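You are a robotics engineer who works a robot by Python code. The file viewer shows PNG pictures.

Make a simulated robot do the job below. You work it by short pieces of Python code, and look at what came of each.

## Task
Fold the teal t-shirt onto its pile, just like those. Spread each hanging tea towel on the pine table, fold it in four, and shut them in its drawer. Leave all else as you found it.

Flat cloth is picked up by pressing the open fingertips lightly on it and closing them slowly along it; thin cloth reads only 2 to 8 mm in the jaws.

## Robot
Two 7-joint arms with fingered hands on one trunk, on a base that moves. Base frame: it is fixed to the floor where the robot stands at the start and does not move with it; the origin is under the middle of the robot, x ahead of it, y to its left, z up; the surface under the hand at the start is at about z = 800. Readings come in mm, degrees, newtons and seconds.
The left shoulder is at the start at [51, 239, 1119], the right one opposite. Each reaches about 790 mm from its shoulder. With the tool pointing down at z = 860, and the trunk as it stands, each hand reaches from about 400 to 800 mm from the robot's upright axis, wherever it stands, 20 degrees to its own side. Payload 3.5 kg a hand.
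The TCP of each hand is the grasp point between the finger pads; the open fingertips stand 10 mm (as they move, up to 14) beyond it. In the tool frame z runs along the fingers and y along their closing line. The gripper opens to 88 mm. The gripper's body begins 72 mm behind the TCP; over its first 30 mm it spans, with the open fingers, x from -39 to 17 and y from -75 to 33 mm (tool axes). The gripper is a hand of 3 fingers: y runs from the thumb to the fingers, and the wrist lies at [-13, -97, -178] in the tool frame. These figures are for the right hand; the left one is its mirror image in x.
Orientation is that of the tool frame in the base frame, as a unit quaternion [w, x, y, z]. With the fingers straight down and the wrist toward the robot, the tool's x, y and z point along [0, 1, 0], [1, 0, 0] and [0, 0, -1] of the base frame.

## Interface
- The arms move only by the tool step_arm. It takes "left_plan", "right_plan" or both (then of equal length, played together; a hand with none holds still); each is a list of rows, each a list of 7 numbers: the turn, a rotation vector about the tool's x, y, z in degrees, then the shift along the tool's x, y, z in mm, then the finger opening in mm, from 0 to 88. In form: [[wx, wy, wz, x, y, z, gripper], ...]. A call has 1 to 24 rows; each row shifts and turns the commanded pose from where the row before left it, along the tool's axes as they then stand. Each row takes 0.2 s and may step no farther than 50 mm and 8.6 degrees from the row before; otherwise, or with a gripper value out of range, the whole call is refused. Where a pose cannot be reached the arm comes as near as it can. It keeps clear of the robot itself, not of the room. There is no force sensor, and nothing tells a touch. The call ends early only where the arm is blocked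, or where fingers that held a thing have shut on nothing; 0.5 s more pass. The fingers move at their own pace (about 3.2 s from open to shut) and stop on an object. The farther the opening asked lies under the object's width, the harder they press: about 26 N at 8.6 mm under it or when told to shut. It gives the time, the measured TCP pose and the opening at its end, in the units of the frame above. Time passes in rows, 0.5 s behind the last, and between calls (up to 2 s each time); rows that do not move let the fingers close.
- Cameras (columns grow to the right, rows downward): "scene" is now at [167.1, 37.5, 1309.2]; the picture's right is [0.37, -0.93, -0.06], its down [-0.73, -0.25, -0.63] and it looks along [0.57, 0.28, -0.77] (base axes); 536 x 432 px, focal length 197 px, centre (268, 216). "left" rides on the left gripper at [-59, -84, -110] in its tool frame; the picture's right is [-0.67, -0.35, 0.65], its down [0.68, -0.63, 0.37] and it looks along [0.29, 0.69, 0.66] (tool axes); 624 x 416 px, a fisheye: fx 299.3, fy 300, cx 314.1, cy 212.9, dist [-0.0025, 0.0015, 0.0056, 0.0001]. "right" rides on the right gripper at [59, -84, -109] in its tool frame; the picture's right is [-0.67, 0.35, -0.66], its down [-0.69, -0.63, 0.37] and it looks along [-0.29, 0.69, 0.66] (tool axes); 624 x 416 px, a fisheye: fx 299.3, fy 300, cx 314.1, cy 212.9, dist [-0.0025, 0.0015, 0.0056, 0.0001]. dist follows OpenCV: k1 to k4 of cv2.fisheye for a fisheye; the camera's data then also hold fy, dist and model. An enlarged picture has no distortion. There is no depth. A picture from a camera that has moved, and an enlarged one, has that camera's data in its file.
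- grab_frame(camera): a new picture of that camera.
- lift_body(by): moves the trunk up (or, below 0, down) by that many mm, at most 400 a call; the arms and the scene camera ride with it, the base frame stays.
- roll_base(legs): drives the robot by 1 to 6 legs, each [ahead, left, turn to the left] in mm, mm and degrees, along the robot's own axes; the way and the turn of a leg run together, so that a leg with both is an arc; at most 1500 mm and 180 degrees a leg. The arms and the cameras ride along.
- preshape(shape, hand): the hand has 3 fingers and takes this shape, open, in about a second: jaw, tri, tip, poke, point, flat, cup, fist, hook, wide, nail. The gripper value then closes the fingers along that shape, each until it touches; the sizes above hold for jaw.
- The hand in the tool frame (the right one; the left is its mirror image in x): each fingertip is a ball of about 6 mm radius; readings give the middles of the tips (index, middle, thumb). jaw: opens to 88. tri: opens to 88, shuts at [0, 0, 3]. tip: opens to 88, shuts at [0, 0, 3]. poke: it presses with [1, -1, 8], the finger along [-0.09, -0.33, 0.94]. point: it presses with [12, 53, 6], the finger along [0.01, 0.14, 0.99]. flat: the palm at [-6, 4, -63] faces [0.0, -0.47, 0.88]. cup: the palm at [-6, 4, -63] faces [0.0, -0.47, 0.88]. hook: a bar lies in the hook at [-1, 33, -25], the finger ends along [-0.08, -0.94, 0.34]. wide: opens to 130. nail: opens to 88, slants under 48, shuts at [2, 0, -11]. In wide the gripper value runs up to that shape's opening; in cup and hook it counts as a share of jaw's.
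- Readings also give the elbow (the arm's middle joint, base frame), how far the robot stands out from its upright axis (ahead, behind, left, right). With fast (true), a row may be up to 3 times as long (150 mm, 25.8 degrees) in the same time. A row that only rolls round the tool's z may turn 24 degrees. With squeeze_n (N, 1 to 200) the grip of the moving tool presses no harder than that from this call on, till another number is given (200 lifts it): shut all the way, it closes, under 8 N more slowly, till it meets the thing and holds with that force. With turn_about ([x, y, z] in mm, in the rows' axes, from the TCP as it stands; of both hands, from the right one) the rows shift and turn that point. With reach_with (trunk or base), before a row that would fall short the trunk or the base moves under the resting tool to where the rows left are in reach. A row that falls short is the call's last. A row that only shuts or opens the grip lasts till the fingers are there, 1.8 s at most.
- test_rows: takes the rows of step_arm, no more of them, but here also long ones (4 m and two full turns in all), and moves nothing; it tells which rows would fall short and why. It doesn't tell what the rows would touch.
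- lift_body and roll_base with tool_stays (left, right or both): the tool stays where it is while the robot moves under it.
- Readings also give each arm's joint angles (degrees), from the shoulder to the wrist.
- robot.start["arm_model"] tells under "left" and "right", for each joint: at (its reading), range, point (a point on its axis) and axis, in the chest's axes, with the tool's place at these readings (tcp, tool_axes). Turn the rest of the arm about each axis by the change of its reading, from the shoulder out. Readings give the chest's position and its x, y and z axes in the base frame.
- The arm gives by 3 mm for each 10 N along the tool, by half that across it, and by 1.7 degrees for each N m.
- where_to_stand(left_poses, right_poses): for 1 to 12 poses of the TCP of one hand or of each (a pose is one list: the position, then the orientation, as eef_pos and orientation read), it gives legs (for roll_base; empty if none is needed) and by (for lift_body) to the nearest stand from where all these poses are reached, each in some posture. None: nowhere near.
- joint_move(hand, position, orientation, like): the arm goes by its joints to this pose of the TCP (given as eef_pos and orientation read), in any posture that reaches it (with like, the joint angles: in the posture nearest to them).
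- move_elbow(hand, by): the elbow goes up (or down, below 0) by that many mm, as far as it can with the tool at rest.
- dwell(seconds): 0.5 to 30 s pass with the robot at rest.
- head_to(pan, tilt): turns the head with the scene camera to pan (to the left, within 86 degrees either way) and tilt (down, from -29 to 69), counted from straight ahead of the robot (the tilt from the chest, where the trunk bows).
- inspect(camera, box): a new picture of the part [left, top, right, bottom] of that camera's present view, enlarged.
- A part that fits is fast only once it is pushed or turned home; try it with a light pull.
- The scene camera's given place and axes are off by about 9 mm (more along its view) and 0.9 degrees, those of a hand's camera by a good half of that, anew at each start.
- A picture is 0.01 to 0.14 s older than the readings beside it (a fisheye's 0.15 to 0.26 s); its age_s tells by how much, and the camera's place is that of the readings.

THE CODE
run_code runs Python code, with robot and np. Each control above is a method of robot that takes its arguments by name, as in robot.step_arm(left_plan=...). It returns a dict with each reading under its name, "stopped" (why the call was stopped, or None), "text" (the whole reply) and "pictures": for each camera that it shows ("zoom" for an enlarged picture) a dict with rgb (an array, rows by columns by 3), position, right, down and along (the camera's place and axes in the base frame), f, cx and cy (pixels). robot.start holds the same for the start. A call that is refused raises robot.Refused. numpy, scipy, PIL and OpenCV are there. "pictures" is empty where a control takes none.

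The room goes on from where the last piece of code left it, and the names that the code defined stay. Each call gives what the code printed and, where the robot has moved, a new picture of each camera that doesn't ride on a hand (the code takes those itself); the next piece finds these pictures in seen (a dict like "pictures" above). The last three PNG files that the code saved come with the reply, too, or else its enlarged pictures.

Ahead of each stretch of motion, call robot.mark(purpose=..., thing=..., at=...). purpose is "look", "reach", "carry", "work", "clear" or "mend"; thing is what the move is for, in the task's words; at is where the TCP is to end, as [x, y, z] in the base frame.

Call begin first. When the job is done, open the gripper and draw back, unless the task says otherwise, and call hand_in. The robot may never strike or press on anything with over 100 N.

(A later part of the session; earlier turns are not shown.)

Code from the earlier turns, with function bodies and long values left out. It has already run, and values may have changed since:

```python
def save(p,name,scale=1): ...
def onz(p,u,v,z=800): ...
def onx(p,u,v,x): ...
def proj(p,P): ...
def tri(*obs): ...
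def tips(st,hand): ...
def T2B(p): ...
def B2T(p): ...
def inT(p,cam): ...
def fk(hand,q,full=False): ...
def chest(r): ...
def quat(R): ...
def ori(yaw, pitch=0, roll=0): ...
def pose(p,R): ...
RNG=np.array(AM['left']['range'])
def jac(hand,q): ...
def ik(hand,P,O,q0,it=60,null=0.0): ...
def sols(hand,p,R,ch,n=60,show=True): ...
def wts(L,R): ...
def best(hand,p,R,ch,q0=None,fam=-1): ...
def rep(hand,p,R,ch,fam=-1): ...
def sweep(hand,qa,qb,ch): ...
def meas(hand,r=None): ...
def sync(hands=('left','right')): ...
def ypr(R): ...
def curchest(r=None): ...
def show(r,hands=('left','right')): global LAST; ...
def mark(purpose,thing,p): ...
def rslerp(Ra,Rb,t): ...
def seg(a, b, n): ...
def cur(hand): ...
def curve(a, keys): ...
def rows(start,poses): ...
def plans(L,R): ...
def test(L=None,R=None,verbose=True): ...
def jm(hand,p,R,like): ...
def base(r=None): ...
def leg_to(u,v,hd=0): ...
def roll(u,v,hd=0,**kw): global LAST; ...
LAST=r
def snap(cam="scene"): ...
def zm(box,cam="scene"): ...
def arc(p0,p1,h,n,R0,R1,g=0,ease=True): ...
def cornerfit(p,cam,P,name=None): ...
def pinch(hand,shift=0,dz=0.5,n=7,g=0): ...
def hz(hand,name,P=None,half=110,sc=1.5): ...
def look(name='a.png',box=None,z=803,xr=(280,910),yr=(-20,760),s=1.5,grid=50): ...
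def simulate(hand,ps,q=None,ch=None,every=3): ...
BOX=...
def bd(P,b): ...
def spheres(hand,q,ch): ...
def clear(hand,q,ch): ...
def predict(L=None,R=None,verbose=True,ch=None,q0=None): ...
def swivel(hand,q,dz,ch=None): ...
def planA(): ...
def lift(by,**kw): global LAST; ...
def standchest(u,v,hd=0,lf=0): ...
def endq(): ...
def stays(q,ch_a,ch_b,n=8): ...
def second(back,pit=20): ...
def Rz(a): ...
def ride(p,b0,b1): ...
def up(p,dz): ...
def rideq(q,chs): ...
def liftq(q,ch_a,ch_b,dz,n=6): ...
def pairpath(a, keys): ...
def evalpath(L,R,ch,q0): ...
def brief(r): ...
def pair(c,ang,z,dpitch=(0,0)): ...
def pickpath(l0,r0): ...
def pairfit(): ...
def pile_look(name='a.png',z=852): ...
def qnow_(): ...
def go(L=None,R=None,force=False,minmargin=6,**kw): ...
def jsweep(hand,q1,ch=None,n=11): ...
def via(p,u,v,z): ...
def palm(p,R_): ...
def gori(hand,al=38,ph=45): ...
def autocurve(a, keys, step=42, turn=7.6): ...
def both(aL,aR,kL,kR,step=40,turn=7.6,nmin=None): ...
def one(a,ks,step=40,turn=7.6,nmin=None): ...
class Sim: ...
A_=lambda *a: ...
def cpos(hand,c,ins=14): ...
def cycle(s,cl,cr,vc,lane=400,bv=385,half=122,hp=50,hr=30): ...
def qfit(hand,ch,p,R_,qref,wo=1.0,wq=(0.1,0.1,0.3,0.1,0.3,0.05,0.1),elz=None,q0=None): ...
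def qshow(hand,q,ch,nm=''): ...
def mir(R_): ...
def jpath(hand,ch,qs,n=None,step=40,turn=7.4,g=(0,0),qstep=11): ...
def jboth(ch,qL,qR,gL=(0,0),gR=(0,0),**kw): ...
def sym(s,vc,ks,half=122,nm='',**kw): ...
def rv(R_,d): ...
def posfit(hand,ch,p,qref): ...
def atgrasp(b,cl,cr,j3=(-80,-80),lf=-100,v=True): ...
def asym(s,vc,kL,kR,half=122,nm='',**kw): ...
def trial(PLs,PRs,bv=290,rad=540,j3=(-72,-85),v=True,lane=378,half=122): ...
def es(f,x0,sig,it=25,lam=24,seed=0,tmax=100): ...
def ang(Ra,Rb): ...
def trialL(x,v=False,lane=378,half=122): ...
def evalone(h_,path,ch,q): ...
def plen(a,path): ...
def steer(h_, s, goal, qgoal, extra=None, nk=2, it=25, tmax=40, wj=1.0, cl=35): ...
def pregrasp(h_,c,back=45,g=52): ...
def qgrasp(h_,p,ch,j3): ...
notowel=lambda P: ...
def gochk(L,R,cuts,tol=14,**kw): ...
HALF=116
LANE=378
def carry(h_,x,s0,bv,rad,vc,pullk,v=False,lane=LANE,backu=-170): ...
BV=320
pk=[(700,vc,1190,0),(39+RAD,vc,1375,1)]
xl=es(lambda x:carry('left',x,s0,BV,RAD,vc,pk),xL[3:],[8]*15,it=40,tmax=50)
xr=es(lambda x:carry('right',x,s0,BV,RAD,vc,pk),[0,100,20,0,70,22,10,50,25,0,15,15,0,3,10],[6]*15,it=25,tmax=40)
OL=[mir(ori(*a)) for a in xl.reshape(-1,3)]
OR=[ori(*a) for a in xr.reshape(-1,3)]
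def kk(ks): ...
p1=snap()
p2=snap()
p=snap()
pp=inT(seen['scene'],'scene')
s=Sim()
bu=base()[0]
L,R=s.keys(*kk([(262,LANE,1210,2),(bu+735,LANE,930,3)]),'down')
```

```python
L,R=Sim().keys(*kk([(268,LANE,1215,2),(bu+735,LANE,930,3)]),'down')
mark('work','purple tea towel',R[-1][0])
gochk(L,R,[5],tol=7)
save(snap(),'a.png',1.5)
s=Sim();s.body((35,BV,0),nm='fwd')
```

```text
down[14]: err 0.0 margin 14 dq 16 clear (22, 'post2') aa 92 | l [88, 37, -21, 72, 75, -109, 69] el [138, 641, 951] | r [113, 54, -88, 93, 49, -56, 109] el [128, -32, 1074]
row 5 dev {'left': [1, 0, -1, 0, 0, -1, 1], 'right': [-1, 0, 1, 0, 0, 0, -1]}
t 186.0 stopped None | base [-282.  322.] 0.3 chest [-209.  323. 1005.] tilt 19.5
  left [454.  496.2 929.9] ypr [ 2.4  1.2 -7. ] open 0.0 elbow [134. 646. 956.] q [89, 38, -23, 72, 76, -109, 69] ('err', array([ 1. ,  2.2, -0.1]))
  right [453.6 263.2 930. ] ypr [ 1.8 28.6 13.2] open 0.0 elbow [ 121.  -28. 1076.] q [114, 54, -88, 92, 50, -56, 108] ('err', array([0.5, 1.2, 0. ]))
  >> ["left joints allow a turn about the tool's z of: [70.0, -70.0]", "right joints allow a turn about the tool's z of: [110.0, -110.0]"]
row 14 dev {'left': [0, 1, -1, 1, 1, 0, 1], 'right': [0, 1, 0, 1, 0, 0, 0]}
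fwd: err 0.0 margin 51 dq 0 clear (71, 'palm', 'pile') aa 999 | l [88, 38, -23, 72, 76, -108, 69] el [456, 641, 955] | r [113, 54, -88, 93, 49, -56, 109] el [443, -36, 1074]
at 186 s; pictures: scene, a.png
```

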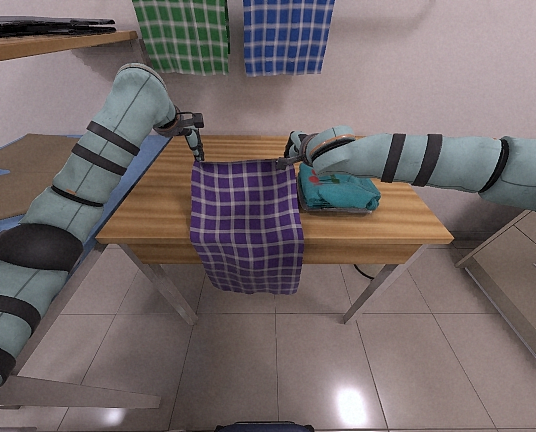

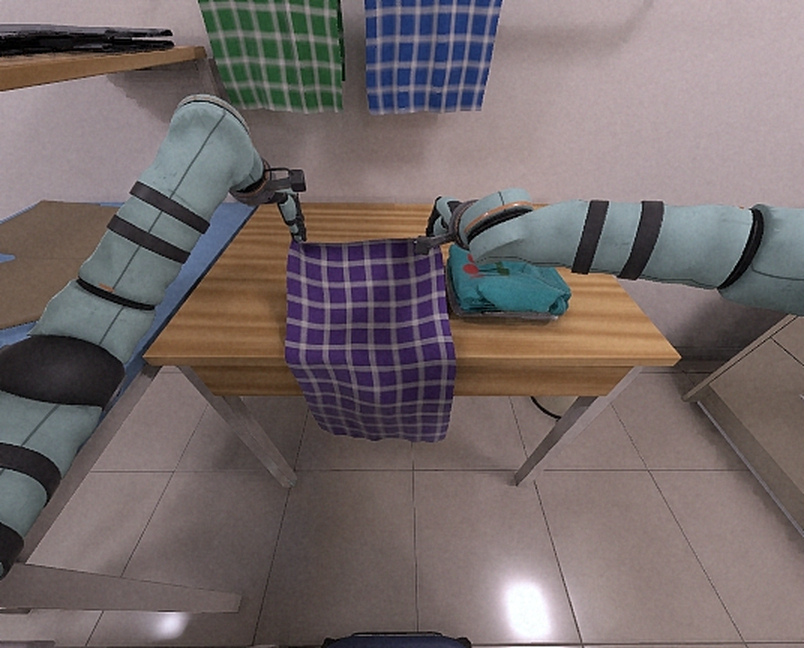

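```python
s=Sim()
L,R=s.keys([(A_(420,LANE+HALF,850),ori(0,0,-8),0)],[(A_(420,LANE-HALF,850),ori(0,3,6),0)],'low');print({k:round(x) for k,x in s.e['W'].items() if x<80})
s.body((22,BV,0),nm='fwd')
s.keys([(A_(738,LANE+HALF,820),ori(0,0,-8),0),(A_(790,LANE+HALF,818),ori(0,5,-8),25)],[(A_(738,LANE-HALF,820),ori(0,0,6),0),(A_(790,LANE-HALF,818),ori(0,5,6),25)],'lay');print({k:round(x) for k,x in s.e['W'].items() if x<80})
go(L,R)
roll(20,BV+2,0)
q=look('a.png',xr=(260,860),yr=(150,700))
```

```text
low[4]: err 0.0 margin 52 dq 9 clear (26, 'pile') aa 94 | l [75, 40, -23, 85, 74, -104, 70] el [109, 673, 896] | r [117, 47, -95, 83, 86, -64, 93] el [141, 9, 1079]
{'pile': 26, 'blue': 45, 'post2': 53}
fwd: err 0.0 margin 52 dq 0 clear (25, 'palm', 'pile') aa 999 | l [75, 40, -23, 85, 74, -104, 70] el [415, 669, 896] | r [117, 47, -95, 83, 86, -64, 93] el [444, 5, 1079]
lay[3]: err 0.0 margin 53 dq 10 clear (19, 'table') aa 94 | l [78, 35, -24, 67, 61, -84, 54] el [427, 640, 898] | r [111, 36, -93, 59, 86, -56, 78] el [459, 52, 1037]
{'table': 19, 'pile': 72, 'blue': 45}
t 188.5 stopped None | base [-282.  322.] 0.3 chest [-208.  323. 1005.] tilt 19.5
  left [421.9 495.6 849.1] ypr [ 0.5  0.  -7.9] open 0.0 elbow [107. 674. 897.] q [75, 40, -23, 84, 74, -104, 71] ('err', array([ 1.9,  1.6, -0.9]))
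  right [421.3 263.5 849.4] ypr [-0.2  2.9  6. ] open 0.0 elbow [ 136.   11. 1075.] q [116, 47, -93, 82, 86, -65, 93] ('err', array([ 1.3,  1.5, -0.6]))
  >> ["left joints allow a turn about the tool's z of: [90.0, -90.0]", "right joints allow a turn about the tool's z of: [80.0, -90.0]"]
t 191.4 stopped None | base [ 18. 323.] -0.3 chest [  94.  322. 1005.] tilt 19.5
  left [724.4 491.8 849.6] ypr [ 0.1  0.  -7.9] open 0.0 elbow [411. 672. 897.] q [75, 40, -23, 84, 74, -104, 71] ('err', array([0., 0., 0.]))
  right [723.1 259.7 849.9] ypr [-0.4  3.   6. ] open 0.0 elbow [ 435.    7. 1076.] q [116, 47, -93, 82, 86, -65, 93] ('err', array([0., 0., 0.]))
at 191 s; pictures: scene, a.png
```

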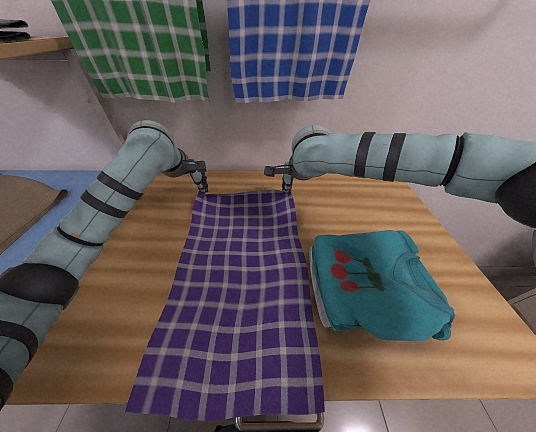

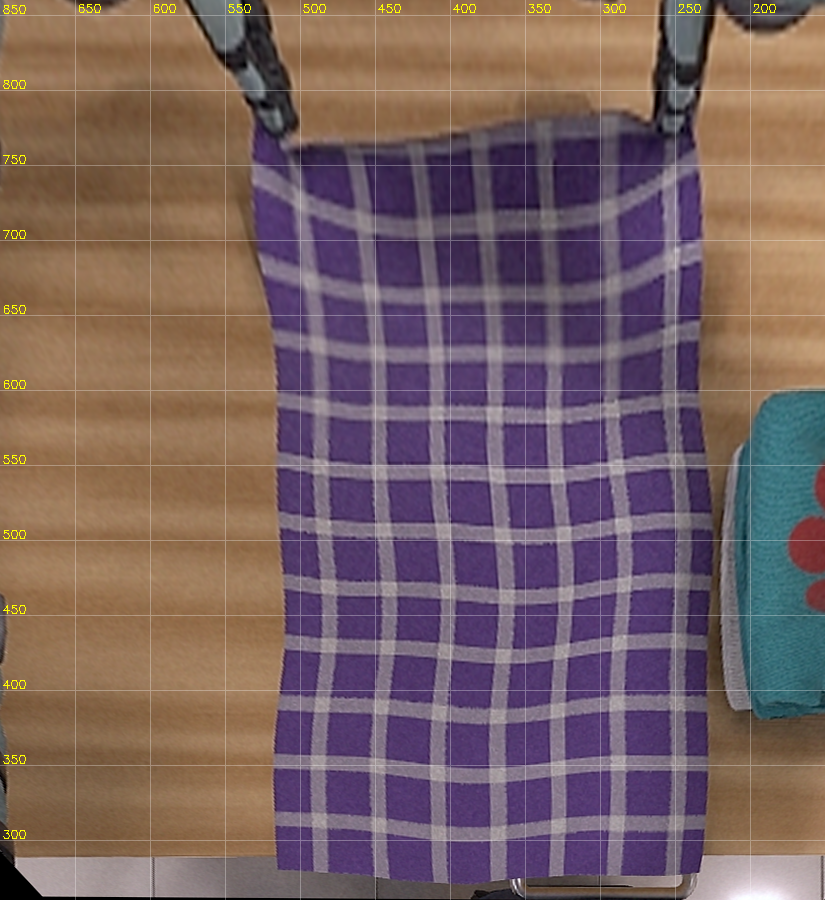

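```python
c_=LANE+3
RLl,RRl=ori(0,0,-8),ori(0,0,8)
def laykeys(c_,sg,R_,u):
    v=c_+sg*(HALF+3)
    return [(3,A_(u,v,821),R_,0),(2,A_(u+6,v,820),R_,16),(4,A_(u+44,v+sg*8,820),R_,26),(2,A_(u+40,v+sg*8,848),R_,30)]
L=curve(cur('left'),laykeys(c_,1,RLl,758));R=curve(cur('right'),laykeys(c_,-1,RRl,758))
Sim().arms(L,R,'lay')
mark('work','purple tea towel',R[-1][0])
go(L,R)
q=look('a.png',xr=(260,860),yr=(150,700))
zL=hz('left','b.png',A_(775,510,802),80,1.2);zR=hz('right','c.png',A_(775,240,802),80,1.2)
```

```text
lay[11]: err 0.0 margin 42 dq 7 clear (28, 'table') aa 98 | l [85, 34, -23, 56, 67, -89, 51] el [440, 628, 935] | r [112, 33, -86, 47, 99, -62, 63] el [455, 69, 1038]
t 194.7 stopped None | base [ 18. 323.] -0.3 chest [  95.  322. 1005.] tilt 19.6
  left [797.6 507.1 848.7] ypr [-0.   0.  -7.9] open 28.3 elbow [437. 629. 934.] q [86, 34, -23, 57, 68, -90, 52] ('err', array([-0.4, -0.9,  0.7]))
  right [799.3 254.5 847.3] ypr [ 0.2 -0.3  8.2] open 29.3 elbow [ 452.   66. 1037.] q [111, 34, -84, 48, 98, -63, 64] ('err', array([ 1.3,  0.5, -0.7]))
  >> ["left joints allow a turn about the tool's z of: [40.0, -50.0]", "right joints allow a turn about the tool's z of: [30.0, -40.0]"]
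at 195 s; pictures: scene, a.png, b.png, c.png
```

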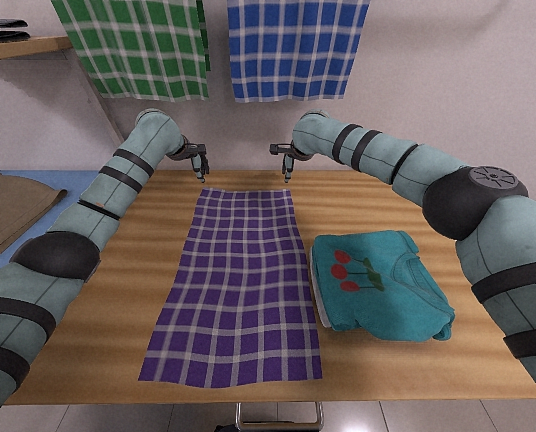

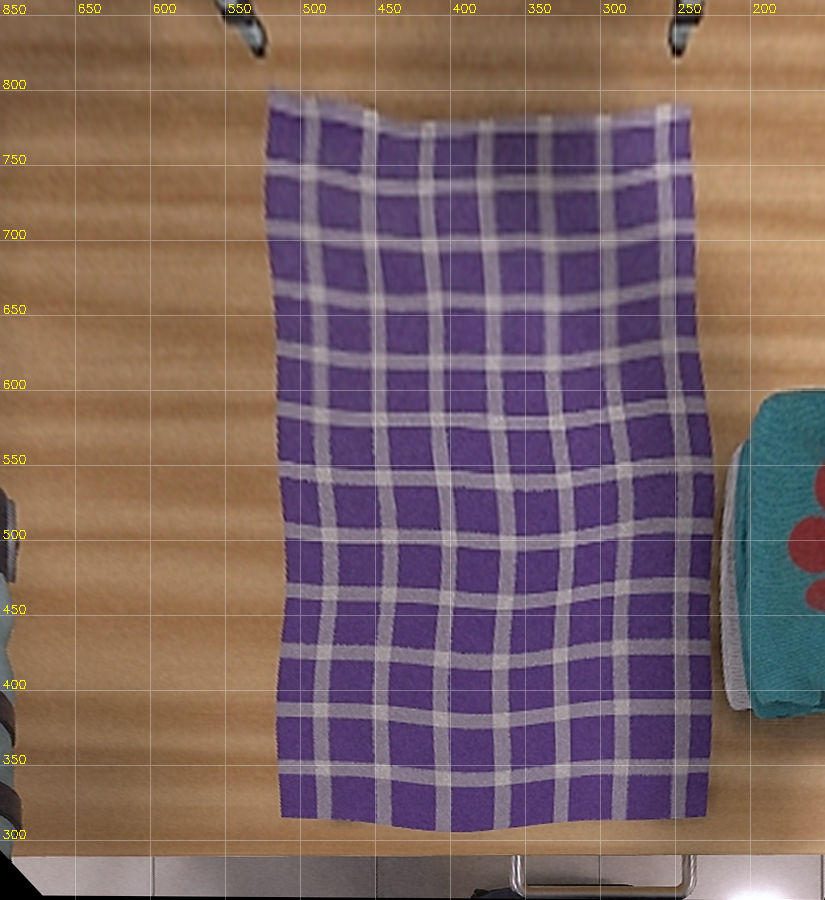

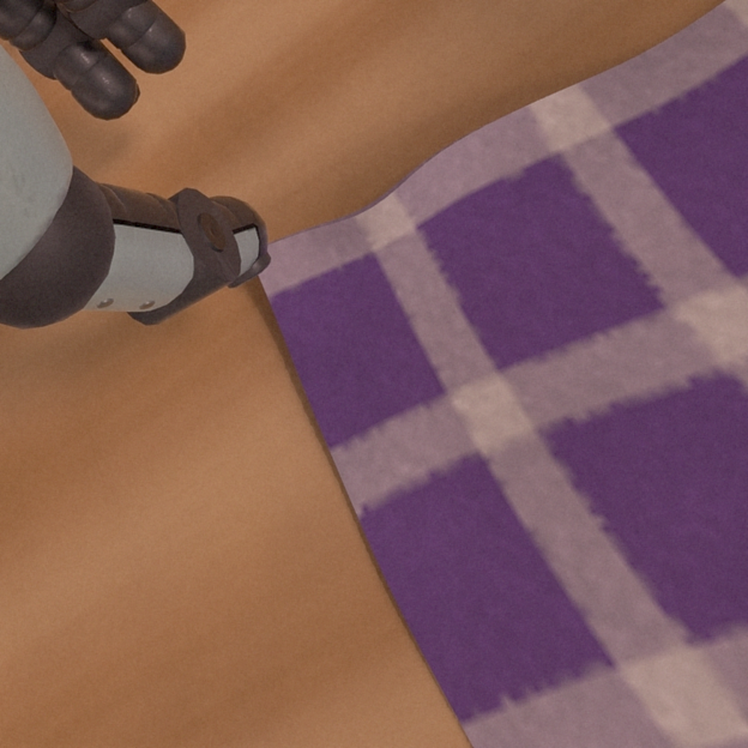

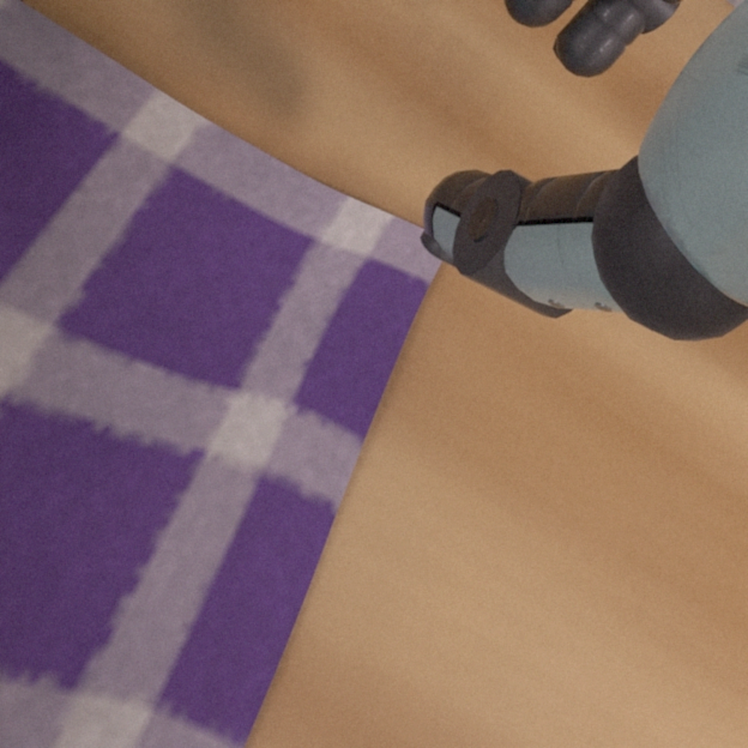

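```python
def W80(s): return {k:round(x) for k,x in s.e['W'].items() if x<60}
def fold1(s,lf,bu,bv=322,pL=28,yL=0,rL=0,vl=503,vr=257,ue=352):
    s.keys([(A_(752,vl,809),ori(0,1,0),0)],[(A_(752,vr,809),ori(0,1,0),0)],'pinch')
    z=850 if lf>-100 else 905
    s.keys([(A_(650,vl,z),ori(0,10,0),0)],[(A_(650,vr,z),ori(0,10,0),0)],'up')
    if lf>-100: s.body(lf=lf,nm='lift')
    s.body((bu,bv,0),nm='back')
    s.keys([(A_(ue,vl-6,824),ori(yL,pL,rL),0),(A_(ue-52,vl-6,822),ori(yL,pL,rL),26),(A_(ue-50,vl-6,860),ori(yL-10,pL-10,rL),30)],[(A_(ue,vr-10,824),ori(0,28,0),0),(A_(ue-52,vr-10,822),ori(0,28,0),26),(A_(ue-50,vr-10,860),ori(10,18,0),30)],'down')
    if s.v: print('    ',W80(s))
    return s
for lf,bu in ((-100,-230),(-100,-280),(-50,-200),(0,-170),(0,-210)):
    print('--',lf,bu);fold1(Sim(),lf,bu)
```

```text
-- -100 -230
pinch[2]: err 0.0 margin 54 dq 10 clear (26, 'table') aa 80 | l [76, 37, -27, 75, 63, -97, 62] el [418, 654, 892] | r [112, 37, -93, 67, 87, -66, 83] el [453, 46, 1043]
up[4]: err 0.0 margin 32 dq 12 clear (21, 'table') aa 80 | l [70, 47, -21, 112, 77, -122, 88] el [392, 709, 896] | r [125, 53, -95, 105, 83, -80, 112] el [417, -15, 1125]
back: err 0.0 margin 32 dq 0 clear (21, 'upper', 'blue') aa 999 | l [70, 47, -21, 112, 77, -122, 88] el [142, 710, 896] | r [125, 53, -95, 105, 83, -80, 112] el [170, -14, 1125]
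down[7]: err 0.0 margin 3 dq 17 clear (-60, 'blue') aa 82 | l [49, 52, -17, 138, 67, -111, 84] el [66, 758, 844] | r [122, 61, -101, 135, 62, -87, 133] el [155, -55, 1113]
     {'table': 58, 'pile': 25, 'blue': -60, 'post2': -46}
-- -100 -280
pinch[2]: err 0.0 margin 54 dq 10 clear (26, 'table') aa 80 | l [76, 37, -27, 75, 63, -97, 62] el [418, 654, 892] | r [112, 37, -93, 67, 87, -66, 83] el [453, 46, 1043]
up[4]: err 0.0 margin 32 dq 12 clear (21, 'table') aa 80 | l [70, 47, -21, 112, 77, -122, 88] el [392, 709, 896] | r [125, 53, -95, 105, 83, -80, 112] el [417, -15, 1125]
back: err 0.0 margin 32 dq 0 clear (18, 'upper', 'post2') aa 999 | l [70, 47, -21, 112, 77, -122, 88] el [92, 710, 896] | r [125, 53, -95, 105, 83, -80, 112] el [120, -14, 1125]
down[7]: err 0.0 margin 13 dq 16 clear (-49, 'blue') aa 82 | l [54, 50, -19, 128, 63, -104, 77] el [34, 747, 851] | r [121, 60, -101, 124, 59, -77, 123] el [109, -53, 1107]
     {'table': 58, 'pile': 42, 'blue': -49, 'post2': -46, 'white': 44}
-- -50 -200
pinch[2]: err 0.0 margin 54 dq 10 clear (26, 'table') aa 80 | l [76, 37, -27, 75, 63, -97, 62] el [418, 654, 892] | r [112, 37, -93, 67, 87, -66, 83] el [453, 46, 1043]
up[3]: err 0.0 margin 32 dq 15 clear (-5, 'blue') aa 80 | l [63, 46, -23, 112, 67, -113, 84] el [373, 714, 865] | r [120, 51, -98, 106, 75, -78, 117] el [428, -11, 1098]
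lift: err 0.0 margin 33 dq 0 clear (3, 'upper', 'blue') aa 999 | l [60, 43, -25, 106, 63, -107, 79] el [355, 707, 927] | r [115, 47, -99, 99, 73, -73, 114] el [409, -1, 1152]
back: err 0.0 margin 38 dq 0 clear (40, 'upper', 'post2') aa 999 | l [60, 43, -25, 106, 63, -107, 79] el [134, 708, 927] | r [115, 47, -99, 99, 73, -73, 114] el [192, -1, 1152]
down[7]: err 0.0 margin 6 dq 17 clear (-62, 'post2') aa 82 | l [37, 52, -25, 138, 51, -98, 81] el [38, 771, 888] | r [112, 55, -106, 134, 51, -89, 141] el [179, -41, 1140]
     {'table': 58, 'pile': 19, 'blue': -44, 'post2': -62, 'white': 41}
-- 0 -170
pinch[2]: err 0.0 margin 54 dq 10 clear (26, 'table') aa 80 | l [76, 37, -27, 75, 63, -97, 62] el [418, 654, 892] | r [112, 37, -93, 67, 87, -66, 83] el [453, 46, 1043]
up[3]: err 0.0 margin 32 dq 15 clear (-5, 'blue') aa 80 | l [63, 46, -23, 112, 67, -113, 84] el [373, 714, 865] | r [120, 51, -98, 106, 75, -78, 117] el [428, -11, 1098]
lift: err 0.0 margin 34 dq 0 clear (11, 'upper', 'blue') aa 999 | l [58, 41, -28, 100, 60, -101, 75] el [337, 700, 990] | r [110, 44, -100, 93, 73, -69, 109] el [390, 10, 1205]
back: err 0.0 margin 44 dq 0 clear (52, 'upper', 'post2') aa 999 | l [58, 41, -28, 100, 60, -101, 75] el [147, 700, 990] | r [110, 44, -100, 93, 73, -69, 109] el [203, 10, 1205]
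down[9]: err 0.0 margin 9 dq 17 clear (-65, 'post2') aa 81 | l [27, 52, -33, 135, 37, -86, 79] el [15, 775, 933] | r [99, 48, -109, 130, 42, -92, 146] el [197, -30, 1154]
     {'table': 58, 'pile': 15, 'blue': 0, 'post2': -65, 'white': 18}
-- 0 -210
pinch[2]: err 0.0 margin 54 dq 10 clear (26, 'table') aa 80 | l [76, 37, -27, 75, 63, -97, 62] el [418, 654, 892] | r [112, 37, -93, 67, 87, -66, 83] el [453, 46, 1043]
up[3]: err 0.0 margin 32 dq 15 clear (-5, 'blue') aa 80 | l [63, 46, -23, 112, 67, -113, 84] el [373, 714, 865] | r [120, 51, -98, 106, 75, -78, 117] el [428, -11, 1098]
lift: err 0.0 margin 34 dq 0 clear (11, 'upper', 'blue') aa 999 | l [58, 41, -28, 100, 60, -101, 75] el [337, 700, 990] | r [110, 44, -100, 93, 73, -69, 109] el [390, 10, 1205]
back: err 0.0 margin 44 dq 0 clear (33, 'upper', 'post2') aa 999 | l [58, 41, -28, 100, 60, -101, 75] el [107, 700, 990] | r [110, 44, -100, 93, 73, -69, 109] el [163, 10, 1205]
down[8]: err 0.0 margin 16 dq 16 clear (-65, 'post2') aa 82 | l [32, 50, -33, 127, 38, -82, 75] el [-2, 765, 936] | r [99, 49, -109, 122, 40, -82, 139] el [157, -31, 1157]
     {'table': 58, 'pile': 24, 'blue': 6, 'post2': -65, 'white': 10}
at 195 s; pictures: none, as the robot has not moved
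```

```python
pp=inT(seen['scene'],'scene');print('trousers edge',onz(pp,67,190,800),onz(pp,0,252,800))
BOX['blue']=([-20,758,700],[905,1400,802]);BOX['bluetop']=([-20,840,700],[905,1400,835])
for bv,lf,bu,rL in ((220,-100,-230,0),(220,-100,-230,15),(180,-100,-230,10),(220,-100,-260,15),(220,0,-190,15),(220,0,-150,15)):
    print('--',bv,lf,bu,rL);s=Sim(v=False);s.body((30,bv,0),stay=('left','right'));s.v=True;fold1(s,lf,bu,bv,rL=rL)
```

```text
trousers edge [787.69165546 954.04000608 800.        ] [551.71471726 944.84809132 800.        ]
-- 220 -100 -230 0
pinch[2]: err 0.0 margin 43 dq 14 clear (24, 'table') aa 80 | l [69, 47, -20, 78, 69, -93, 52] el [398, 610, 890] | r [115, 21, -94, 54, 90, -69, 87] el [466, 32, 1036]
up[4]: err 0.0 margin 31 dq 14 clear (24, 'table') aa 80 | l [59, 62, -11, 113, 81, -107, 73] el [344, 680, 911] | r [131, 36, -97, 94, 89, -84, 120] el [446, -23, 1135]
back: err 0.0 margin 31 dq 0 clear (36, 'upper', 'post2') aa 999 | l [59, 62, -11, 113, 81, -107, 73] el [84, 680, 911] | r [131, 36, -97, 94, 89, -84, 120] el [186, -23, 1135]
down[7]: err 0.0 margin 2 dq 16 clear (-27, 'post2') aa 82 | l [29, 68, 3, 135, 71, -85, 65] el [-23, 727, 886] | r [130, 40, -102, 122, 71, -90, 142] el [185, -44, 1133]
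     {'table': 58, 'pile': 28, 'blue': 2, 'post2': -27, 'white': 24, 'bluetop': 59}
-- 220 -100 -230 15
pinch[2]: err 0.0 margin 43 dq 14 clear (24, 'table') aa 80 | l [69, 47, -20, 78, 69, -93, 52] el [398, 610, 890] | r [115, 21, -94, 54, 90, -69, 87] el [466, 32, 1036]
up[4]: err 0.0 margin 31 dq 14 clear (24, 'table') aa 80 | l [59, 62, -11, 113, 81, -107, 73] el [344, 680, 911] | r [131, 36, -97, 94, 89, -84, 120] el [446, -23, 1135]
back: err 0.0 margin 31 dq 0 clear (36, 'upper', 'post2') aa 999 | l [59, 62, -11, 113, 81, -107, 73] el [84, 680, 911] | r [131, 36, -97, 94, 89, -84, 120] el [186, -23, 1135]
down[8]: err 0.0 margin 3 dq 16 clear (-12, 'post2') aa 59 | l [38, 65, -8, 139, 64, -105, 74] el [12, 712, 881] | r [129, 40, -102, 122, 71, -90, 142] el [185, -45, 1131]
     {'table': 58, 'pile': 27, 'blue': 7, 'post2': -12, 'white': 59}
-- 180 -100 -230 10
pinch[2]: err 14.7 margin 6 dq 13 clear (28, 'table') aa 71 | l [67, 50, -18, 75, 71, -90, 46] el [389, 586, 894] | r [115, -5, -86, 8, 97, -70, 63] el [420, 112, 999]
up[4]: err 87.9 margin 4 dq 11 clear (28, 'table') aa 53 | l [54, 66, -7, 110, 83, -101, 66] el [322, 658, 917] | r [129, -10, -90, 6, 111, -96, 76] el [388, 151, 1053]
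back: err 87.7 margin 1 dq 0 clear (47, 'upper', 'post2') aa 999 | l [54, 66, -7, 110, 83, -101, 66] el [62, 658, 917] | r [129, -12, -89, 3, 110, -96, 74] el [122, 158, 1049]
down[7]: err 161.3 margin 1 dq 33 clear (6, 'post2') aa -11 | l [25, 72, 5, 135, 67, -87, 63] el [-36, 696, 901] | r [114, -7, -61, 43, 82, -127, 110] el [154, 122, 1007]
     {'table': 36, 'blue': 36, 'post2': 6, 'white': 40}
-- 220 -100 -260 15
pinch[2]: err 0.0 margin 43 dq 14 clear (24, 'table') aa 80 | l [69, 47, -20, 78, 69, -93, 52] el [398, 610, 890] | r [115, 21, -94, 54, 90, -69, 87] el [466, 32, 1036]
up[4]: err 0.0 margin 31 dq 14 clear (24, 'table') aa 80 | l [59, 62, -11, 113, 81, -107, 73] el [344, 680, 911] | r [131, 36, -97, 94, 89, -84, 120] el [446, -23, 1135]
back: err 0.0 margin 31 dq 0 clear (24, 'upper', 'post2') aa 999 | l [59, 62, -11, 113, 81, -107, 73] el [54, 680, 911] | r [131, 36, -97, 94, 89, -84, 120] el [156, -23, 1135]
down[8]: err 0.0 margin 9 dq 15 clear (-2, 'post2') aa 59 | l [43, 63, -11, 133, 62, -103, 70] el [-1, 702, 878] | r [128, 40, -102, 116, 68, -85, 136] el [157, -49, 1126]
     {'table': 58, 'pile': 38, 'blue': 15, 'post2': -2, 'white': 56}
-- 220 0 -190 15
pinch[2]: err 0.0 margin 43 dq 14 clear (24, 'table') aa 80 | l [69, 47, -20, 78, 69, -93, 52] el [398, 610, 890] | r [115, 21, -94, 54, 90, -69, 87] el [466, 32, 1036]
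up[3]: err 0.0 margin 30 dq 17 clear (13, 'table') aa 80 | l [52, 59, -12, 114, 72, -100, 70] el [326, 680, 880] | r [126, 33, -100, 95, 81, -82, 124] el [456, -17, 1107]
lift: err 0.0 margin 32 dq 0 clear (32, 'upper', 'table') aa 999 | l [49, 52, -18, 101, 66, -92, 62] el [301, 657, 994] | r [114, 27, -101, 82, 79, -72, 115] el [412, -1, 1208]
back: err 0.0 margin 43 dq 0 clear (55, 'upper', 'post2') aa 999 | l [49, 52, -18, 101, 66, -92, 62] el [81, 657, 994] | r [114, 27, -101, 82, 79, -72, 115] el [192, -1, 1208]
down[8]: err 0.0 margin 4 dq 16 clear (7, 'post2') aa 59 | l [20, 56, -22, 131, 35, -85, 66] el [-40, 696, 945] | r [105, 29, -108, 114, 54, -91, 149] el [200, -25, 1160]
     {'table': 58, 'pile': 23, 'post2': 7, 'white': 39}
-- 220 0 -150 15
pinch[2]: err 0.0 margin 43 dq 14 clear (24, 'table') aa 80 | l [69, 47, -20, 78, 69, -93, 52] el [398, 610, 890] | r [115, 21, -94, 54, 90, -69, 87] el [466, 32, 1036]
up[3]: err 0.0 margin 30 dq 17 clear (13, 'table') aa 80 | l [52, 59, -12, 114, 72, -100, 70] el [326, 680, 880] | r [126, 33, -100, 95, 81, -82, 124] el [456, -17, 1107]
lift: err 0.0 margin 32 dq 0 clear (32, 'upper', 'table') aa 999 | l [49, 52, -18, 101, 66, -92, 62] el [301, 657, 994] | r [114, 27, -101, 82, 79, -72, 115] el [412, -1, 1208]
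back: err 0.0 margin 43 dq 0 clear (76, 'upper', 'post2') aa 999 | l [49, 52, -18, 101, 66, -92, 62] el [121, 657, 994] | r [114, 27, -101, 82, 79, -72, 115] el [232, -1, 1208]
down[9]: err 0.0 margin 5 dq 16 clear (-6, 'post2') aa 59 | l [13, 59, -21, 139, 33, -87, 70] el [-29, 707, 950] | r [95, 29, -99, 121, 56, -107, 149] el [240, -43, 1112]
     {'table': 58, 'pile': 14, 'post2': -6, 'white': 38}
at 195 s; pictures: none, as the robot has not moved
```

```python
def basefor(s,target,hd):
    # base pose with heading hd that puts the hands' midpoint at target (u,v)
    m=(np.array(s.p['left'][0])+s.p['right'][0])/2-[s.b[0],s.b[1],0];m=Rz(hd-s.b[2])@m
    return A_(target[0]-m[0],target[1]-m[1],hd)
def fold1(s,hd,vl=503,vr=257,ue=352,yL=0,rL=0,pL=25,h=893,u1=700,u2=412):
    s.keys([(A_(752,vl,809),ori(0,1,0),0)],[(A_(752,vr,809),ori(0,1,0),0)],'pinch')
    s.keys([(A_(u1,vl,h),ori(0,4,0),0)],[(A_(u1,vr,h),ori(0,6,0),0)],'up')
    b=basefor(s,(u2,(vl+vr)/2-4),hd);s.body(b,nm='back %s'%b.round())
    s.keys([(A_(ue,vl-7,824),ori(yL,pL,rL),0),(A_(ue-48,vl-7,822),ori(yL,pL,rL),26),(A_(ue-44,vl-7,860),ori(yL,pL-10,rL),30)],[(A_(ue,vr-10,824),ori(0,25,-5),0),(A_(ue-48,vr-10,822),ori(0,25,-5),26),(A_(ue-44,vr-10,860),ori(5,15,0),30)],'down')
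    if s.v: print('    ',W80(s))
    return s
for hd,yL,rL in ((0,10,10),(8,8,8),(12,10,8),(15,10,8)):
    print('--',hd,yL,rL);fold1(Sim(),hd,yL=yL,rL=rL)
```

```text
-- 0 10 10
pinch[2]: err 0.0 margin 54 dq 10 clear (26, 'table') aa 80 | l [76, 37, -27, 75, 63, -97, 62] el [418, 654, 892] | r [112, 37, -93, 67, 87, -66, 83] el [453, 46, 1043]
up[3]: err 0.0 margin 48 dq 9 clear (29, 'table') aa 80 | l [76, 42, -23, 94, 75, -116, 77] el [413, 681, 909] | r [122, 48, -94, 89, 87, -75, 98] el [431, 6, 1105]
back [-269.  316.    0.]: err 0.0 margin 48 dq 0 clear (43, 'upper', 'table') aa 999 | l [76, 42, -23, 94, 75, -116, 77] el [124, 675, 909] | r [122, 48, -94, 89, 87, -75, 98] el [145, 1, 1105]
down[8]: err 0.0 margin 8 dq 14 clear (7, 'blue') aa 38 | l [58, 26, -18, 124, 64, -156, 102] el [76, 628, 800] | r [122, 57, -99, 122, 68, -84, 127] el [127, -43, 1108]
     {'pile': 20, 'blue': 7, 'post2': 17}
-- 8 8 8
pinch[2]: err 0.0 margin 54 dq 10 clear (26, 'table') aa 80 | l [76, 37, -27, 75, 63, -97, 62] el [418, 654, 892] | r [112, 37, -93, 67, 87, -66, 83] el [453, 46, 1043]
up[3]: err 0.0 margin 48 dq 9 clear (29, 'table') aa 80 | l [76, 42, -23, 94, 75, -116, 77] el [413, 681, 909] | r [122, 48, -94, 89, 87, -75, 98] el [431, 6, 1105]
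back [-254.  221.    8.]: err 0.0 margin 48 dq 0 clear (43, 'upper', 'table') aa 999 | l [76, 42, -23, 94, 75, -116, 77] el [85, 632, 909] | r [122, 48, -94, 89, 87, -75, 98] el [200, -33, 1105]
down[7]: err 0.0 margin 7 dq 20 clear (19, 'pile') aa 44 | l [59, 43, -21, 123, 64, -128, 88] el [29, 652, 842] | r [124, 50, -99, 122, 77, -97, 142] el [195, -42, 1116]
     {'pile': 19, 'blue': 24, 'post2': 28}
-- 12 10 8
pinch[2]: err 0.0 margin 54 dq 10 clear (26, 'table') aa 80 | l [76, 37, -27, 75, 63, -97, 62] el [418, 654, 892] | r [112, 37, -93, 67, 87, -66, 83] el [453, 46, 1043]
up[3]: err 0.0 margin 48 dq 9 clear (29, 'table') aa 80 | l [76, 42, -23, 94, 75, -116, 77] el [413, 681, 909] | r [122, 48, -94, 89, 87, -75, 98] el [431, 6, 1105]
back [-242.  175.   12.]: err 0.0 margin 48 dq 0 clear (43, 'upper', 'table') aa 999 | l [76, 42, -23, 94, 75, -116, 77] el [68, 609, 909] | r [122, 48, -94, 89, 87, -75, 98] el [229, -47, 1105]
down[8]: err 0.0 margin 2 dq 22 clear (14, 'pile') aa 40 | l [59, 46, -21, 122, 63, -121, 83] el [7, 635, 851] | r [108, 46, -80, 122, 84, -120, 146] el [241, -54, 1044]
     {'pile': 14, 'blue': 50, 'post2': 54}
-- 15 10 8
pinch[2]: err 0.0 margin 54 dq 10 clear (26, 'table') aa 80 | l [76, 37, -27, 75, 63, -97, 62] el [418, 654, 892] | r [112, 37, -93, 67, 87, -66, 83] el [453, 46, 1043]
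up[3]: err 0.0 margin 48 dq 9 clear (29, 'table') aa 80 | l [76, 42, -23, 94, 75, -116, 77] el [413, 681, 909] | r [122, 48, -94, 89, 87, -75, 98] el [431, 6, 1105]
back [-231.  141.   15.]: err 0.0 margin 48 dq 0 clear (43, 'upper', 'table') aa 999 | l [76, 42, -23, 94, 75, -116, 77] el [56, 590, 909] | r [122, 48, -94, 89, 87, -75, 98] el [252, -56, 1105]
down[8]: err 8.0 margin 1 dq 28 clear (13, 'pile') aa 40 | l [59, 48, -21, 120, 63, -114, 78] el [-12, 623, 859] | r [112, 44, -84, 121, 88, -122, 153] el [262, -45, 1058]
     {'pile': 13}
at 195 s; pictures: none, as the robot has not moved
```

```python
def fold1(s,hd,vl=503,vr=257,ue=352,yL=0,rL=0,pL=12,h=880,u1=712,u2=400,yR=4):
    s.keys([(A_(752,vl,809),ori(0,1,0),0)],[(A_(752,vr,809),ori(0,1,0),0)],'pinch')
    s.keys([(A_(u1,vl,h),ori(0,4,0),0)],[(A_(u1,vr,h),ori(0,6,0),0)],'up')
    b=basefor(s,(u2,(vl+vr)/2-4),hd);s.body(b,nm='back %s'%b.round())
    s.keys([(A_(ue,vl-7,824),ori(yL,pL,rL),0),(A_(ue-45,vl-7,822),ori(yL,pL,rL),26),(A_(ue-40,vl-7,860),ori(yL,pL-5,rL),30)],[(A_(ue,vr-10,824),ori(yR,pL,-3),0),(A_(ue-45,vr-10,822),ori(yR,pL,-3),26),(A_(ue-40,vr-10,860),ori(yR+5,pL-5,0),30)],'down')
    if s.v: print('    ',W80(s),[np.minimum(np.array(Q)-RNG[:,0],RNG[:,1]-np.array(Q)).min(0).round() for Q in s.e['Q'].values()])
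    return s
for hd,yL,rL,pL in ((0,0,0,12),(5,2,0,12),(7,2,0,14),(7,0,0,18)):
    print('--',hd,yL,rL);fold1(Sim(),hd,yL=yL,rL=rL,pL=pL)
```

```text
-- 0 0 0
pinch[2]: err 0.0 margin 54 dq 10 clear (26, 'table') aa 80 | l [76, 37, -27, 75, 63, -97, 62] el [418, 654, 892] | r [112, 37, -93, 67, 87, -66, 83] el [453, 46, 1043]
up[3]: err 0.0 margin 50 dq 7 clear (28, 'table') aa 80 | l [76, 41, -23, 91, 72, -112, 74] el [414, 676, 905] | r [120, 46, -94, 86, 86, -73, 96] el [436, 12, 1095]
back [-293.  316.    0.]: err 0.0 margin 50 dq 0 clear (39, 'upper', 'table') aa 999 | l [76, 41, -23, 91, 72, -112, 74] el [101, 671, 905] | r [120, 46, -94, 86, 86, -73, 96] el [126, 6, 1095]
down[6]: err 0.0 margin 24 dq 11 clear (-19, 'post2') aa 83 | l [64, 46, -22, 116, 76, -122, 90] el [60, 710, 869] | r [121, 57, -97, 111, 77, -72, 107] el [104, -43, 1106]
     {'pile': 22, 'blue': -10, 'post2': -19, 'bluetop': 56} [array([103.,  66., 122.,  24.,  88.,  42.,  82.]), array([49., 71., 47., 30., 87., 81., 48.])]
-- 5 2 0
pinch[2]: err 0.0 margin 54 dq 10 clear (26, 'table') aa 80 | l [76, 37, -27, 75, 63, -97, 62] el [418, 654, 892] | r [112, 37, -93, 67, 87, -66, 83] el [453, 46, 1043]
up[3]: err 0.0 margin 50 dq 7 clear (28, 'table') aa 80 | l [76, 41, -23, 91, 72, -112, 74] el [414, 676, 905] | r [120, 46, -94, 86, 86, -73, 96] el [436, 12, 1095]
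back [-285.  255.    5.]: err 0.0 margin 50 dq 0 clear (39, 'upper', 'table') aa 999 | l [76, 41, -23, 91, 72, -112, 74] el [76, 643, 905] | r [120, 46, -94, 86, 86, -73, 96] el [159, -16, 1095]
down[7]: err 0.0 margin 26 dq 9 clear (9, 'post2') aa 81 | l [63, 48, -21, 114, 75, -116, 83] el [29, 685, 874] | r [122, 54, -97, 113, 79, -79, 116] el [145, -53, 1110]
     {'pile': 16, 'blue': 14, 'post2': 9} [array([100.,  65., 123.,  26.,  89.,  48.,  89.]), array([48., 70., 46., 29., 85., 75., 39.])]
-- 7 2 0
pinch[2]: err 0.0 margin 54 dq 10 clear (26, 'table') aa 80 | l [76, 37, -27, 75, 63, -97, 62] el [418, 654, 892] | r [112, 37, -93, 67, 87, -66, 83] el [453, 46, 1043]
up[3]: err 0.0 margin 50 dq 7 clear (28, 'table') aa 80 | l [76, 41, -23, 91, 72, -112, 74] el [414, 676, 905] | r [120, 46, -94, 86, 86, -73, 96] el [436, 12, 1095]
back [-281.  232.    7.]: err 0.0 margin 50 dq 0 clear (39, 'upper', 'table') aa 999 | l [76, 41, -23, 91, 72, -112, 74] el [67, 632, 905] | r [120, 46, -94, 86, 86, -73, 96] el [173, -25, 1095]
down[7]: err 0.0 margin 26 dq 12 clear (16, 'pile') aa 81 | l [62, 48, -20, 114, 73, -111, 78] el [13, 677, 872] | r [123, 53, -98, 114, 78, -82, 122] el [162, -55, 1112]
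     {'pile': 16, 'blue': 22, 'post2': 19} [array([100.,  65., 124.,  26.,  91.,  53.,  94.]), array([47., 69., 45., 28., 86., 71., 33.])]
-- 7 0 0
pinch[2]: err 0.0 margin 54 dq 10 clear (26, 'table') aa 80 | l [76, 37, -27, 75, 63, -97, 62] el [418, 654, 892] | r [112, 37, -93, 67, 87, -66, 83] el [453, 46, 1043]
up[3]: err 0.0 margin 50 dq 7 clear (28, 'table') aa 80 | l [76, 41, -23, 91, 72, -112, 74] el [414, 676, 905] | r [120, 46, -94, 86, 86, -73, 96] el [436, 12, 1095]
back [-281.  232.    7.]: err 0.0 margin 50 dq 0 clear (39, 'upper', 'table') aa 999 | l [76, 41, -23, 91, 72, -112, 74] el [67, 632, 905] | r [120, 46, -94, 86, 86, -73, 96] el [173, -25, 1095]
down[7]: err 0.0 margin 24 dq 13 clear (15, 'post2') aa 82 | l [59, 49, -19, 116, 68, -105, 74] el [2, 683, 865] | r [122, 53, -98, 117, 73, -85, 127] el [162, -56, 1110]
     {'pile': 16, 'blue': 15, 'post2': 15, 'white': 54} [array([101.,  65., 124.,  24.,  96.,  59.,  98.]), array([48., 69., 44., 26., 88., 67., 29.])]
at 195 s; pictures: none, as the robot has not moved
```

```python
sF=fold1(Sim(v=False),8,yL=2,pL=14)
def fold2(s,b,uf=532,un=338,v0=258,v1=478,yl=-88,yr=88,lean=14,h=885,b2=None,far='left'):
    ul,ur=(uf,un) if far=='left' else (un,uf)
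    s.keys([(s.p['left'][0]+[0,0,30],ori(-35,8,0),30)],[(s.p['right'][0]+[0,0,50],ori(35,8,0),30)],'rise')
    s.body(b,nm='fwd')
    s.keys([(A_(ul,v0+15,880),ori(yl,2,0),30),(A_(ul,v0,810),ori(yl,2,0),30)],[(A_(ur,v0+15,880),ori(yr,-2,0),30),(A_(ur,v0,810),ori(yr,-2,0),30)],'to pinch')
    if s.v: print('    ',W80(s))
    s.keys([(A_(ul,v0+60,h),ori(yl,5,0),0)],[(A_(ur,v0+60,h),ori(yr,-5,0),0)],'up')
    if b2 is not None: s.body(b2,nm='side')
    s.keys([(A_(ul,v1-55,h),ori(yl,8,0),0),(A_(ul,v1,826),ori(yl,lean,0),0),(A_(ul,v1+45,824),ori(yl,lean,0),26)],[(A_(ur,v1-55,h),ori(yr,-8,0),0),(A_(ur,v1,826),ori(yr,-lean,0),0),(A_(ur,v1+45,824),ori(yr,-lean,0),26)],'over')
    if s.v: print('    ',W80(s),[np.minimum(np.array(Q)-RNG[:,0],RNG[:,1]-np.array(Q)).min(0).round() for Q in s.e['Q'].values()])
    return s
for b in ((-100,380,0),(-150,380,0),(-100,420,-12),(-150,300,0)):
    print('--',b);s=Sim(sF);fold2(s,b)
```

```text
-- (-100, 380, 0)
rise[5]: err 0.0 margin 29 dq 10 clear (18, 'post2') aa 119 | l [64, 51, -12, 101, 99, -98, 28] el [8, 681, 890] | r [122, 63, -91, 113, 83, -61, 80] el [151, -108, 1118]
fwd: err 0.0 margin 31 dq 0 clear (2, 'upper', 'post2') aa 999 | l [64, 51, -12, 101, 99, -98, 28] el [248, 797, 890] | r [122, 63, -91, 113, 83, -61, 80] el [279, -4, 1118]
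to pinch[11]: err 0.0 margin 14 dq 11 clear (-11, 'pile') aa 108 | l [93, 7, -29, 45, 97, -93, -18] el [318, 535, 930] | r [103, 79, -87, 128, 120, -49, -13] el [228, -84, 1063]
     {'table': 29, 'pile': -11, 'blue': 25, 'bluetop': 28}
up[3]: err 0.0 margin 17 dq 6 clear (19, 'pile') aa 110 | l [92, 17, -25, 60, 108, -104, -7] el [331, 589, 940] | r [118, 69, -85, 124, 128, -58, 3] el [262, -35, 1106]
over[8]: err 0.0 margin 24 dq 8 clear (0, 'table') aa 107 | l [69, 36, -11, 72, 125, -112, -21] el [281, 727, 868] | r [125, 23, -92, 92, 121, -59, 20] el [326, 195, 1093]
     {'table': 0, 'blue': 8, 'bluetop': 53} [array([ 82.,  45., 124.,  64.,  39.,  52., 151.]), array([ 45.,  46.,  55.,  24.,  39., 105., 152.])]
-- (-150, 380, 0)
rise[5]: err 0.0 margin 29 dq 10 clear (18, 'post2') aa 119 | l [64, 51, -12, 101, 99, -98, 28] el [8, 681, 890] | r [122, 63, -91, 113, 83, -61, 80] el [151, -108, 1118]
fwd: err 0.0 margin 31 dq 0 clear (-4, 'upper', 'post2') aa 999 | l [64, 51, -12, 101, 99, -98, 28] el [198, 797, 890] | r [122, 63, -91, 113, 83, -61, 80] el [229, -4, 1118]
to pinch[11]: err 13.3 margin 14 dq 19 clear (-11, 'pile') aa 102 | l [105, 3, -31, 16, 102, -83, -38] el [266, 495, 988] | r [101, 74, -83, 116, 127, -55, -20] el [197, -70, 1051]
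     {'table': 43, 'pile': -11, 'blue': 27, 'post2': 39, 'bluetop': 33}
up[3]: err 5.8 margin 3 dq 6 clear (19, 'pile') aa 106 | l [115, 8, -25, 5, 111, -97, -40] el [270, 508, 1047] | r [115, 66, -83, 112, 133, -63, -5] el [226, -22, 1094]
over[8]: err 24.7 margin 1 dq 8 clear (72, 'table') aa 39 | l [102, 27, -13, 3, 120, -116, -54] el [290, 627, 1008] | r [122, 22, -90, 80, 126, -64, 9] el [279, 199, 1076]
     {} [array([ 56.,  35., 124.,   1.,  44.,  48., 118.]), array([ 48.,  45.,  56.,  35.,  34., 100., 163.])]
-- (-100, 420, -12)
rise[5]: err 0.0 margin 29 dq 10 clear (18, 'post2') aa 119 | l [64, 51, -12, 101, 99, -98, 28] el [8, 681, 890] | r [122, 63, -91, 113, 83, -61, 80] el [151, -108, 1118]
fwd: err 0.0 margin 31 dq 0 clear (11, 'upper', 'post2') aa 999 | l [64, 51, -12, 101, 99, -98, 28] el [327, 755, 890] | r [122, 63, -91, 113, 83, -61, 80] el [191, -34, 1118]
to pinch[12]: err 0.0 margin 21 dq 11 clear (-11, 'pile') aa 110 | l [83, 19, -27, 64, 96, -96, -5] el [357, 563, 895] | r [102, 65, -82, 115, 128, -58, -21] el [185, -64, 1041]
     {'table': 26, 'pile': -11, 'blue': 28, 'bluetop': 55}
up[3]: err 0.0 margin 29 dq 5 clear (19, 'pile') aa 110 | l [83, 30, -23, 76, 109, -105, 3] el [370, 615, 915] | r [116, 57, -81, 113, 134, -64, -7] el [216, -18, 1092]
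over[8]: err 0.0 margin 33 dq 7 clear (-20, 'table') aa 109 | l [55, 47, -2, 87, 126, -107, -15] el [301, 761, 850] | r [125, 14, -89, 83, 126, -62, 8] el [279, 200, 1082]
     {'table': -20, 'blue': -19, 'bluetop': 15} [array([ 91.,  58., 127.,  56.,  38.,  56., 157.]), array([ 45.,  37.,  57.,  34.,  33., 101., 164.])]
-- (-150, 300, 0)
rise[5]: err 0.0 margin 29 dq 10 clear (18, 'post2') aa 119 | l [64, 51, -12, 101, 99, -98, 28] el [8, 681, 890] | r [122, 63, -91, 113, 83, -61, 80] el [151, -108, 1118]
fwd: err 0.0 margin 31 dq 0 clear (13, 'upper', 'post2') aa 999 | l [64, 51, -12, 101, 99, -98, 28] el [198, 717, 890] | r [122, 63, -91, 113, 83, -61, 80] el [229, -84, 1118]
to pinch[11]: err 0.0 margin 26 dq 10 clear (-11, 'pile') aa 107 | l [96, 12, -24, 32, 102, -97, -31] el [279, 476, 955] | r [104, 61, -83, 112, 118, -53, -5] el [242, -95, 1043]
     {'table': 46, 'pile': -11, 'blue': 49}
up[3]: err 0.0 margin 33 dq 6 clear (19, 'pile') aa 110 | l [95, 22, -20, 45, 112, -110, -20] el [286, 529, 964] | r [117, 51, -82, 105, 127, -62, 4] el [261, -36, 1092]
over[8]: err 0.0 margin 28 dq 8 clear (51, 'table') aa 49 | l [81, 38, -8, 41, 128, -122, -36] el [258, 638, 924] | r [123, 5, -87, 57, 130, -70, 6] el [255, 202, 1053]
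     {'table': 51} [array([ 78.,  49., 129.,  39.,  36.,  42., 136.]), array([ 47.,  28.,  59.,  44.,  34.,  94., 162.])]
at 195 s; pictures: none, as the robot has not moved
```

```python
print('L corner',onz(zL,255/1.2,246/1.2,802),onz(zL,385/1.2,198/1.2,802),'R',onz(zR,420/1.2,227/1.2,802),onz(zR,368/1.2,205/1.2,802))
print(via(q,796,493,803) if False else '', tri((zL,385/1.2,198/1.2),(q,*proj(q,A_(796,493,803)))))
```

```text
L corner [795.73222497 517.13801446 802.        ] [787.19752245 488.08740537 802.        ] R [791.0897348  246.43032155 802.        ] [788.81478823 257.94323434 802.        ]
 (array([780.8, 487. , 814.8]), [0.8, 0.8])
at 195 s; pictures: none, as the robot has not moved
```

```python
def press(h_,p,R_,g=30,n=4):
    a=cur(h_);p=np.array(p,float)
    return curve(a,[(n,p+[0,0,14],R_,g),(2,p,R_,g)])
def pin(e,shift,n=7,dz=0.5):
    y=e[1][:,1].copy();y[2]=0;y/=np.linalg.norm(y);f=(np.array(e[0])+y*shift+[0,0,dz],e[1],0)
    return seg(e,f,n)+[f]
L=press('left',(761,500,809),ori(0,1,0),n=3);R=press('right',(764,259,809),ori(0,1,0),n=3)
L+=pin(L[-1],-13);R+=pin(R[-1],-13)
mark('reach','purple tea towel',R[-1][0])
go(L,R)
zL=hz('left','b.png',None,60,1.2);zR=hz('right','c.png',None,60,1.2)
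```

```text
t 197.8 stopped None | base [ 18. 323.] -0.3 chest [  94.  322. 1004.] tilt 19.6
  left [746.6 499.4 810.9] ypr [ 0.1  1.2 -0.1] open 5.5 elbow [414. 656. 888.] q [76, 37, -26, 78, 64, -99, 64] ('err', array([-1.4, -0.6,  1.4]))
  right [751.2 258.6 810.5] ypr [0.1 0.9 0.2] open 5.5 elbow [ 449.   45. 1049.] q [114, 38, -94, 68, 88, -66, 84] ('err', array([ 0.2, -0.4,  1. ]))
  >> ["left joints allow a turn about the tool's z of: [80.0, -80.0]", "right joints allow a turn about the tool's z of: [50.0, -70.0]"]
at 198 s; pictures: scene, b.png, c.png
```

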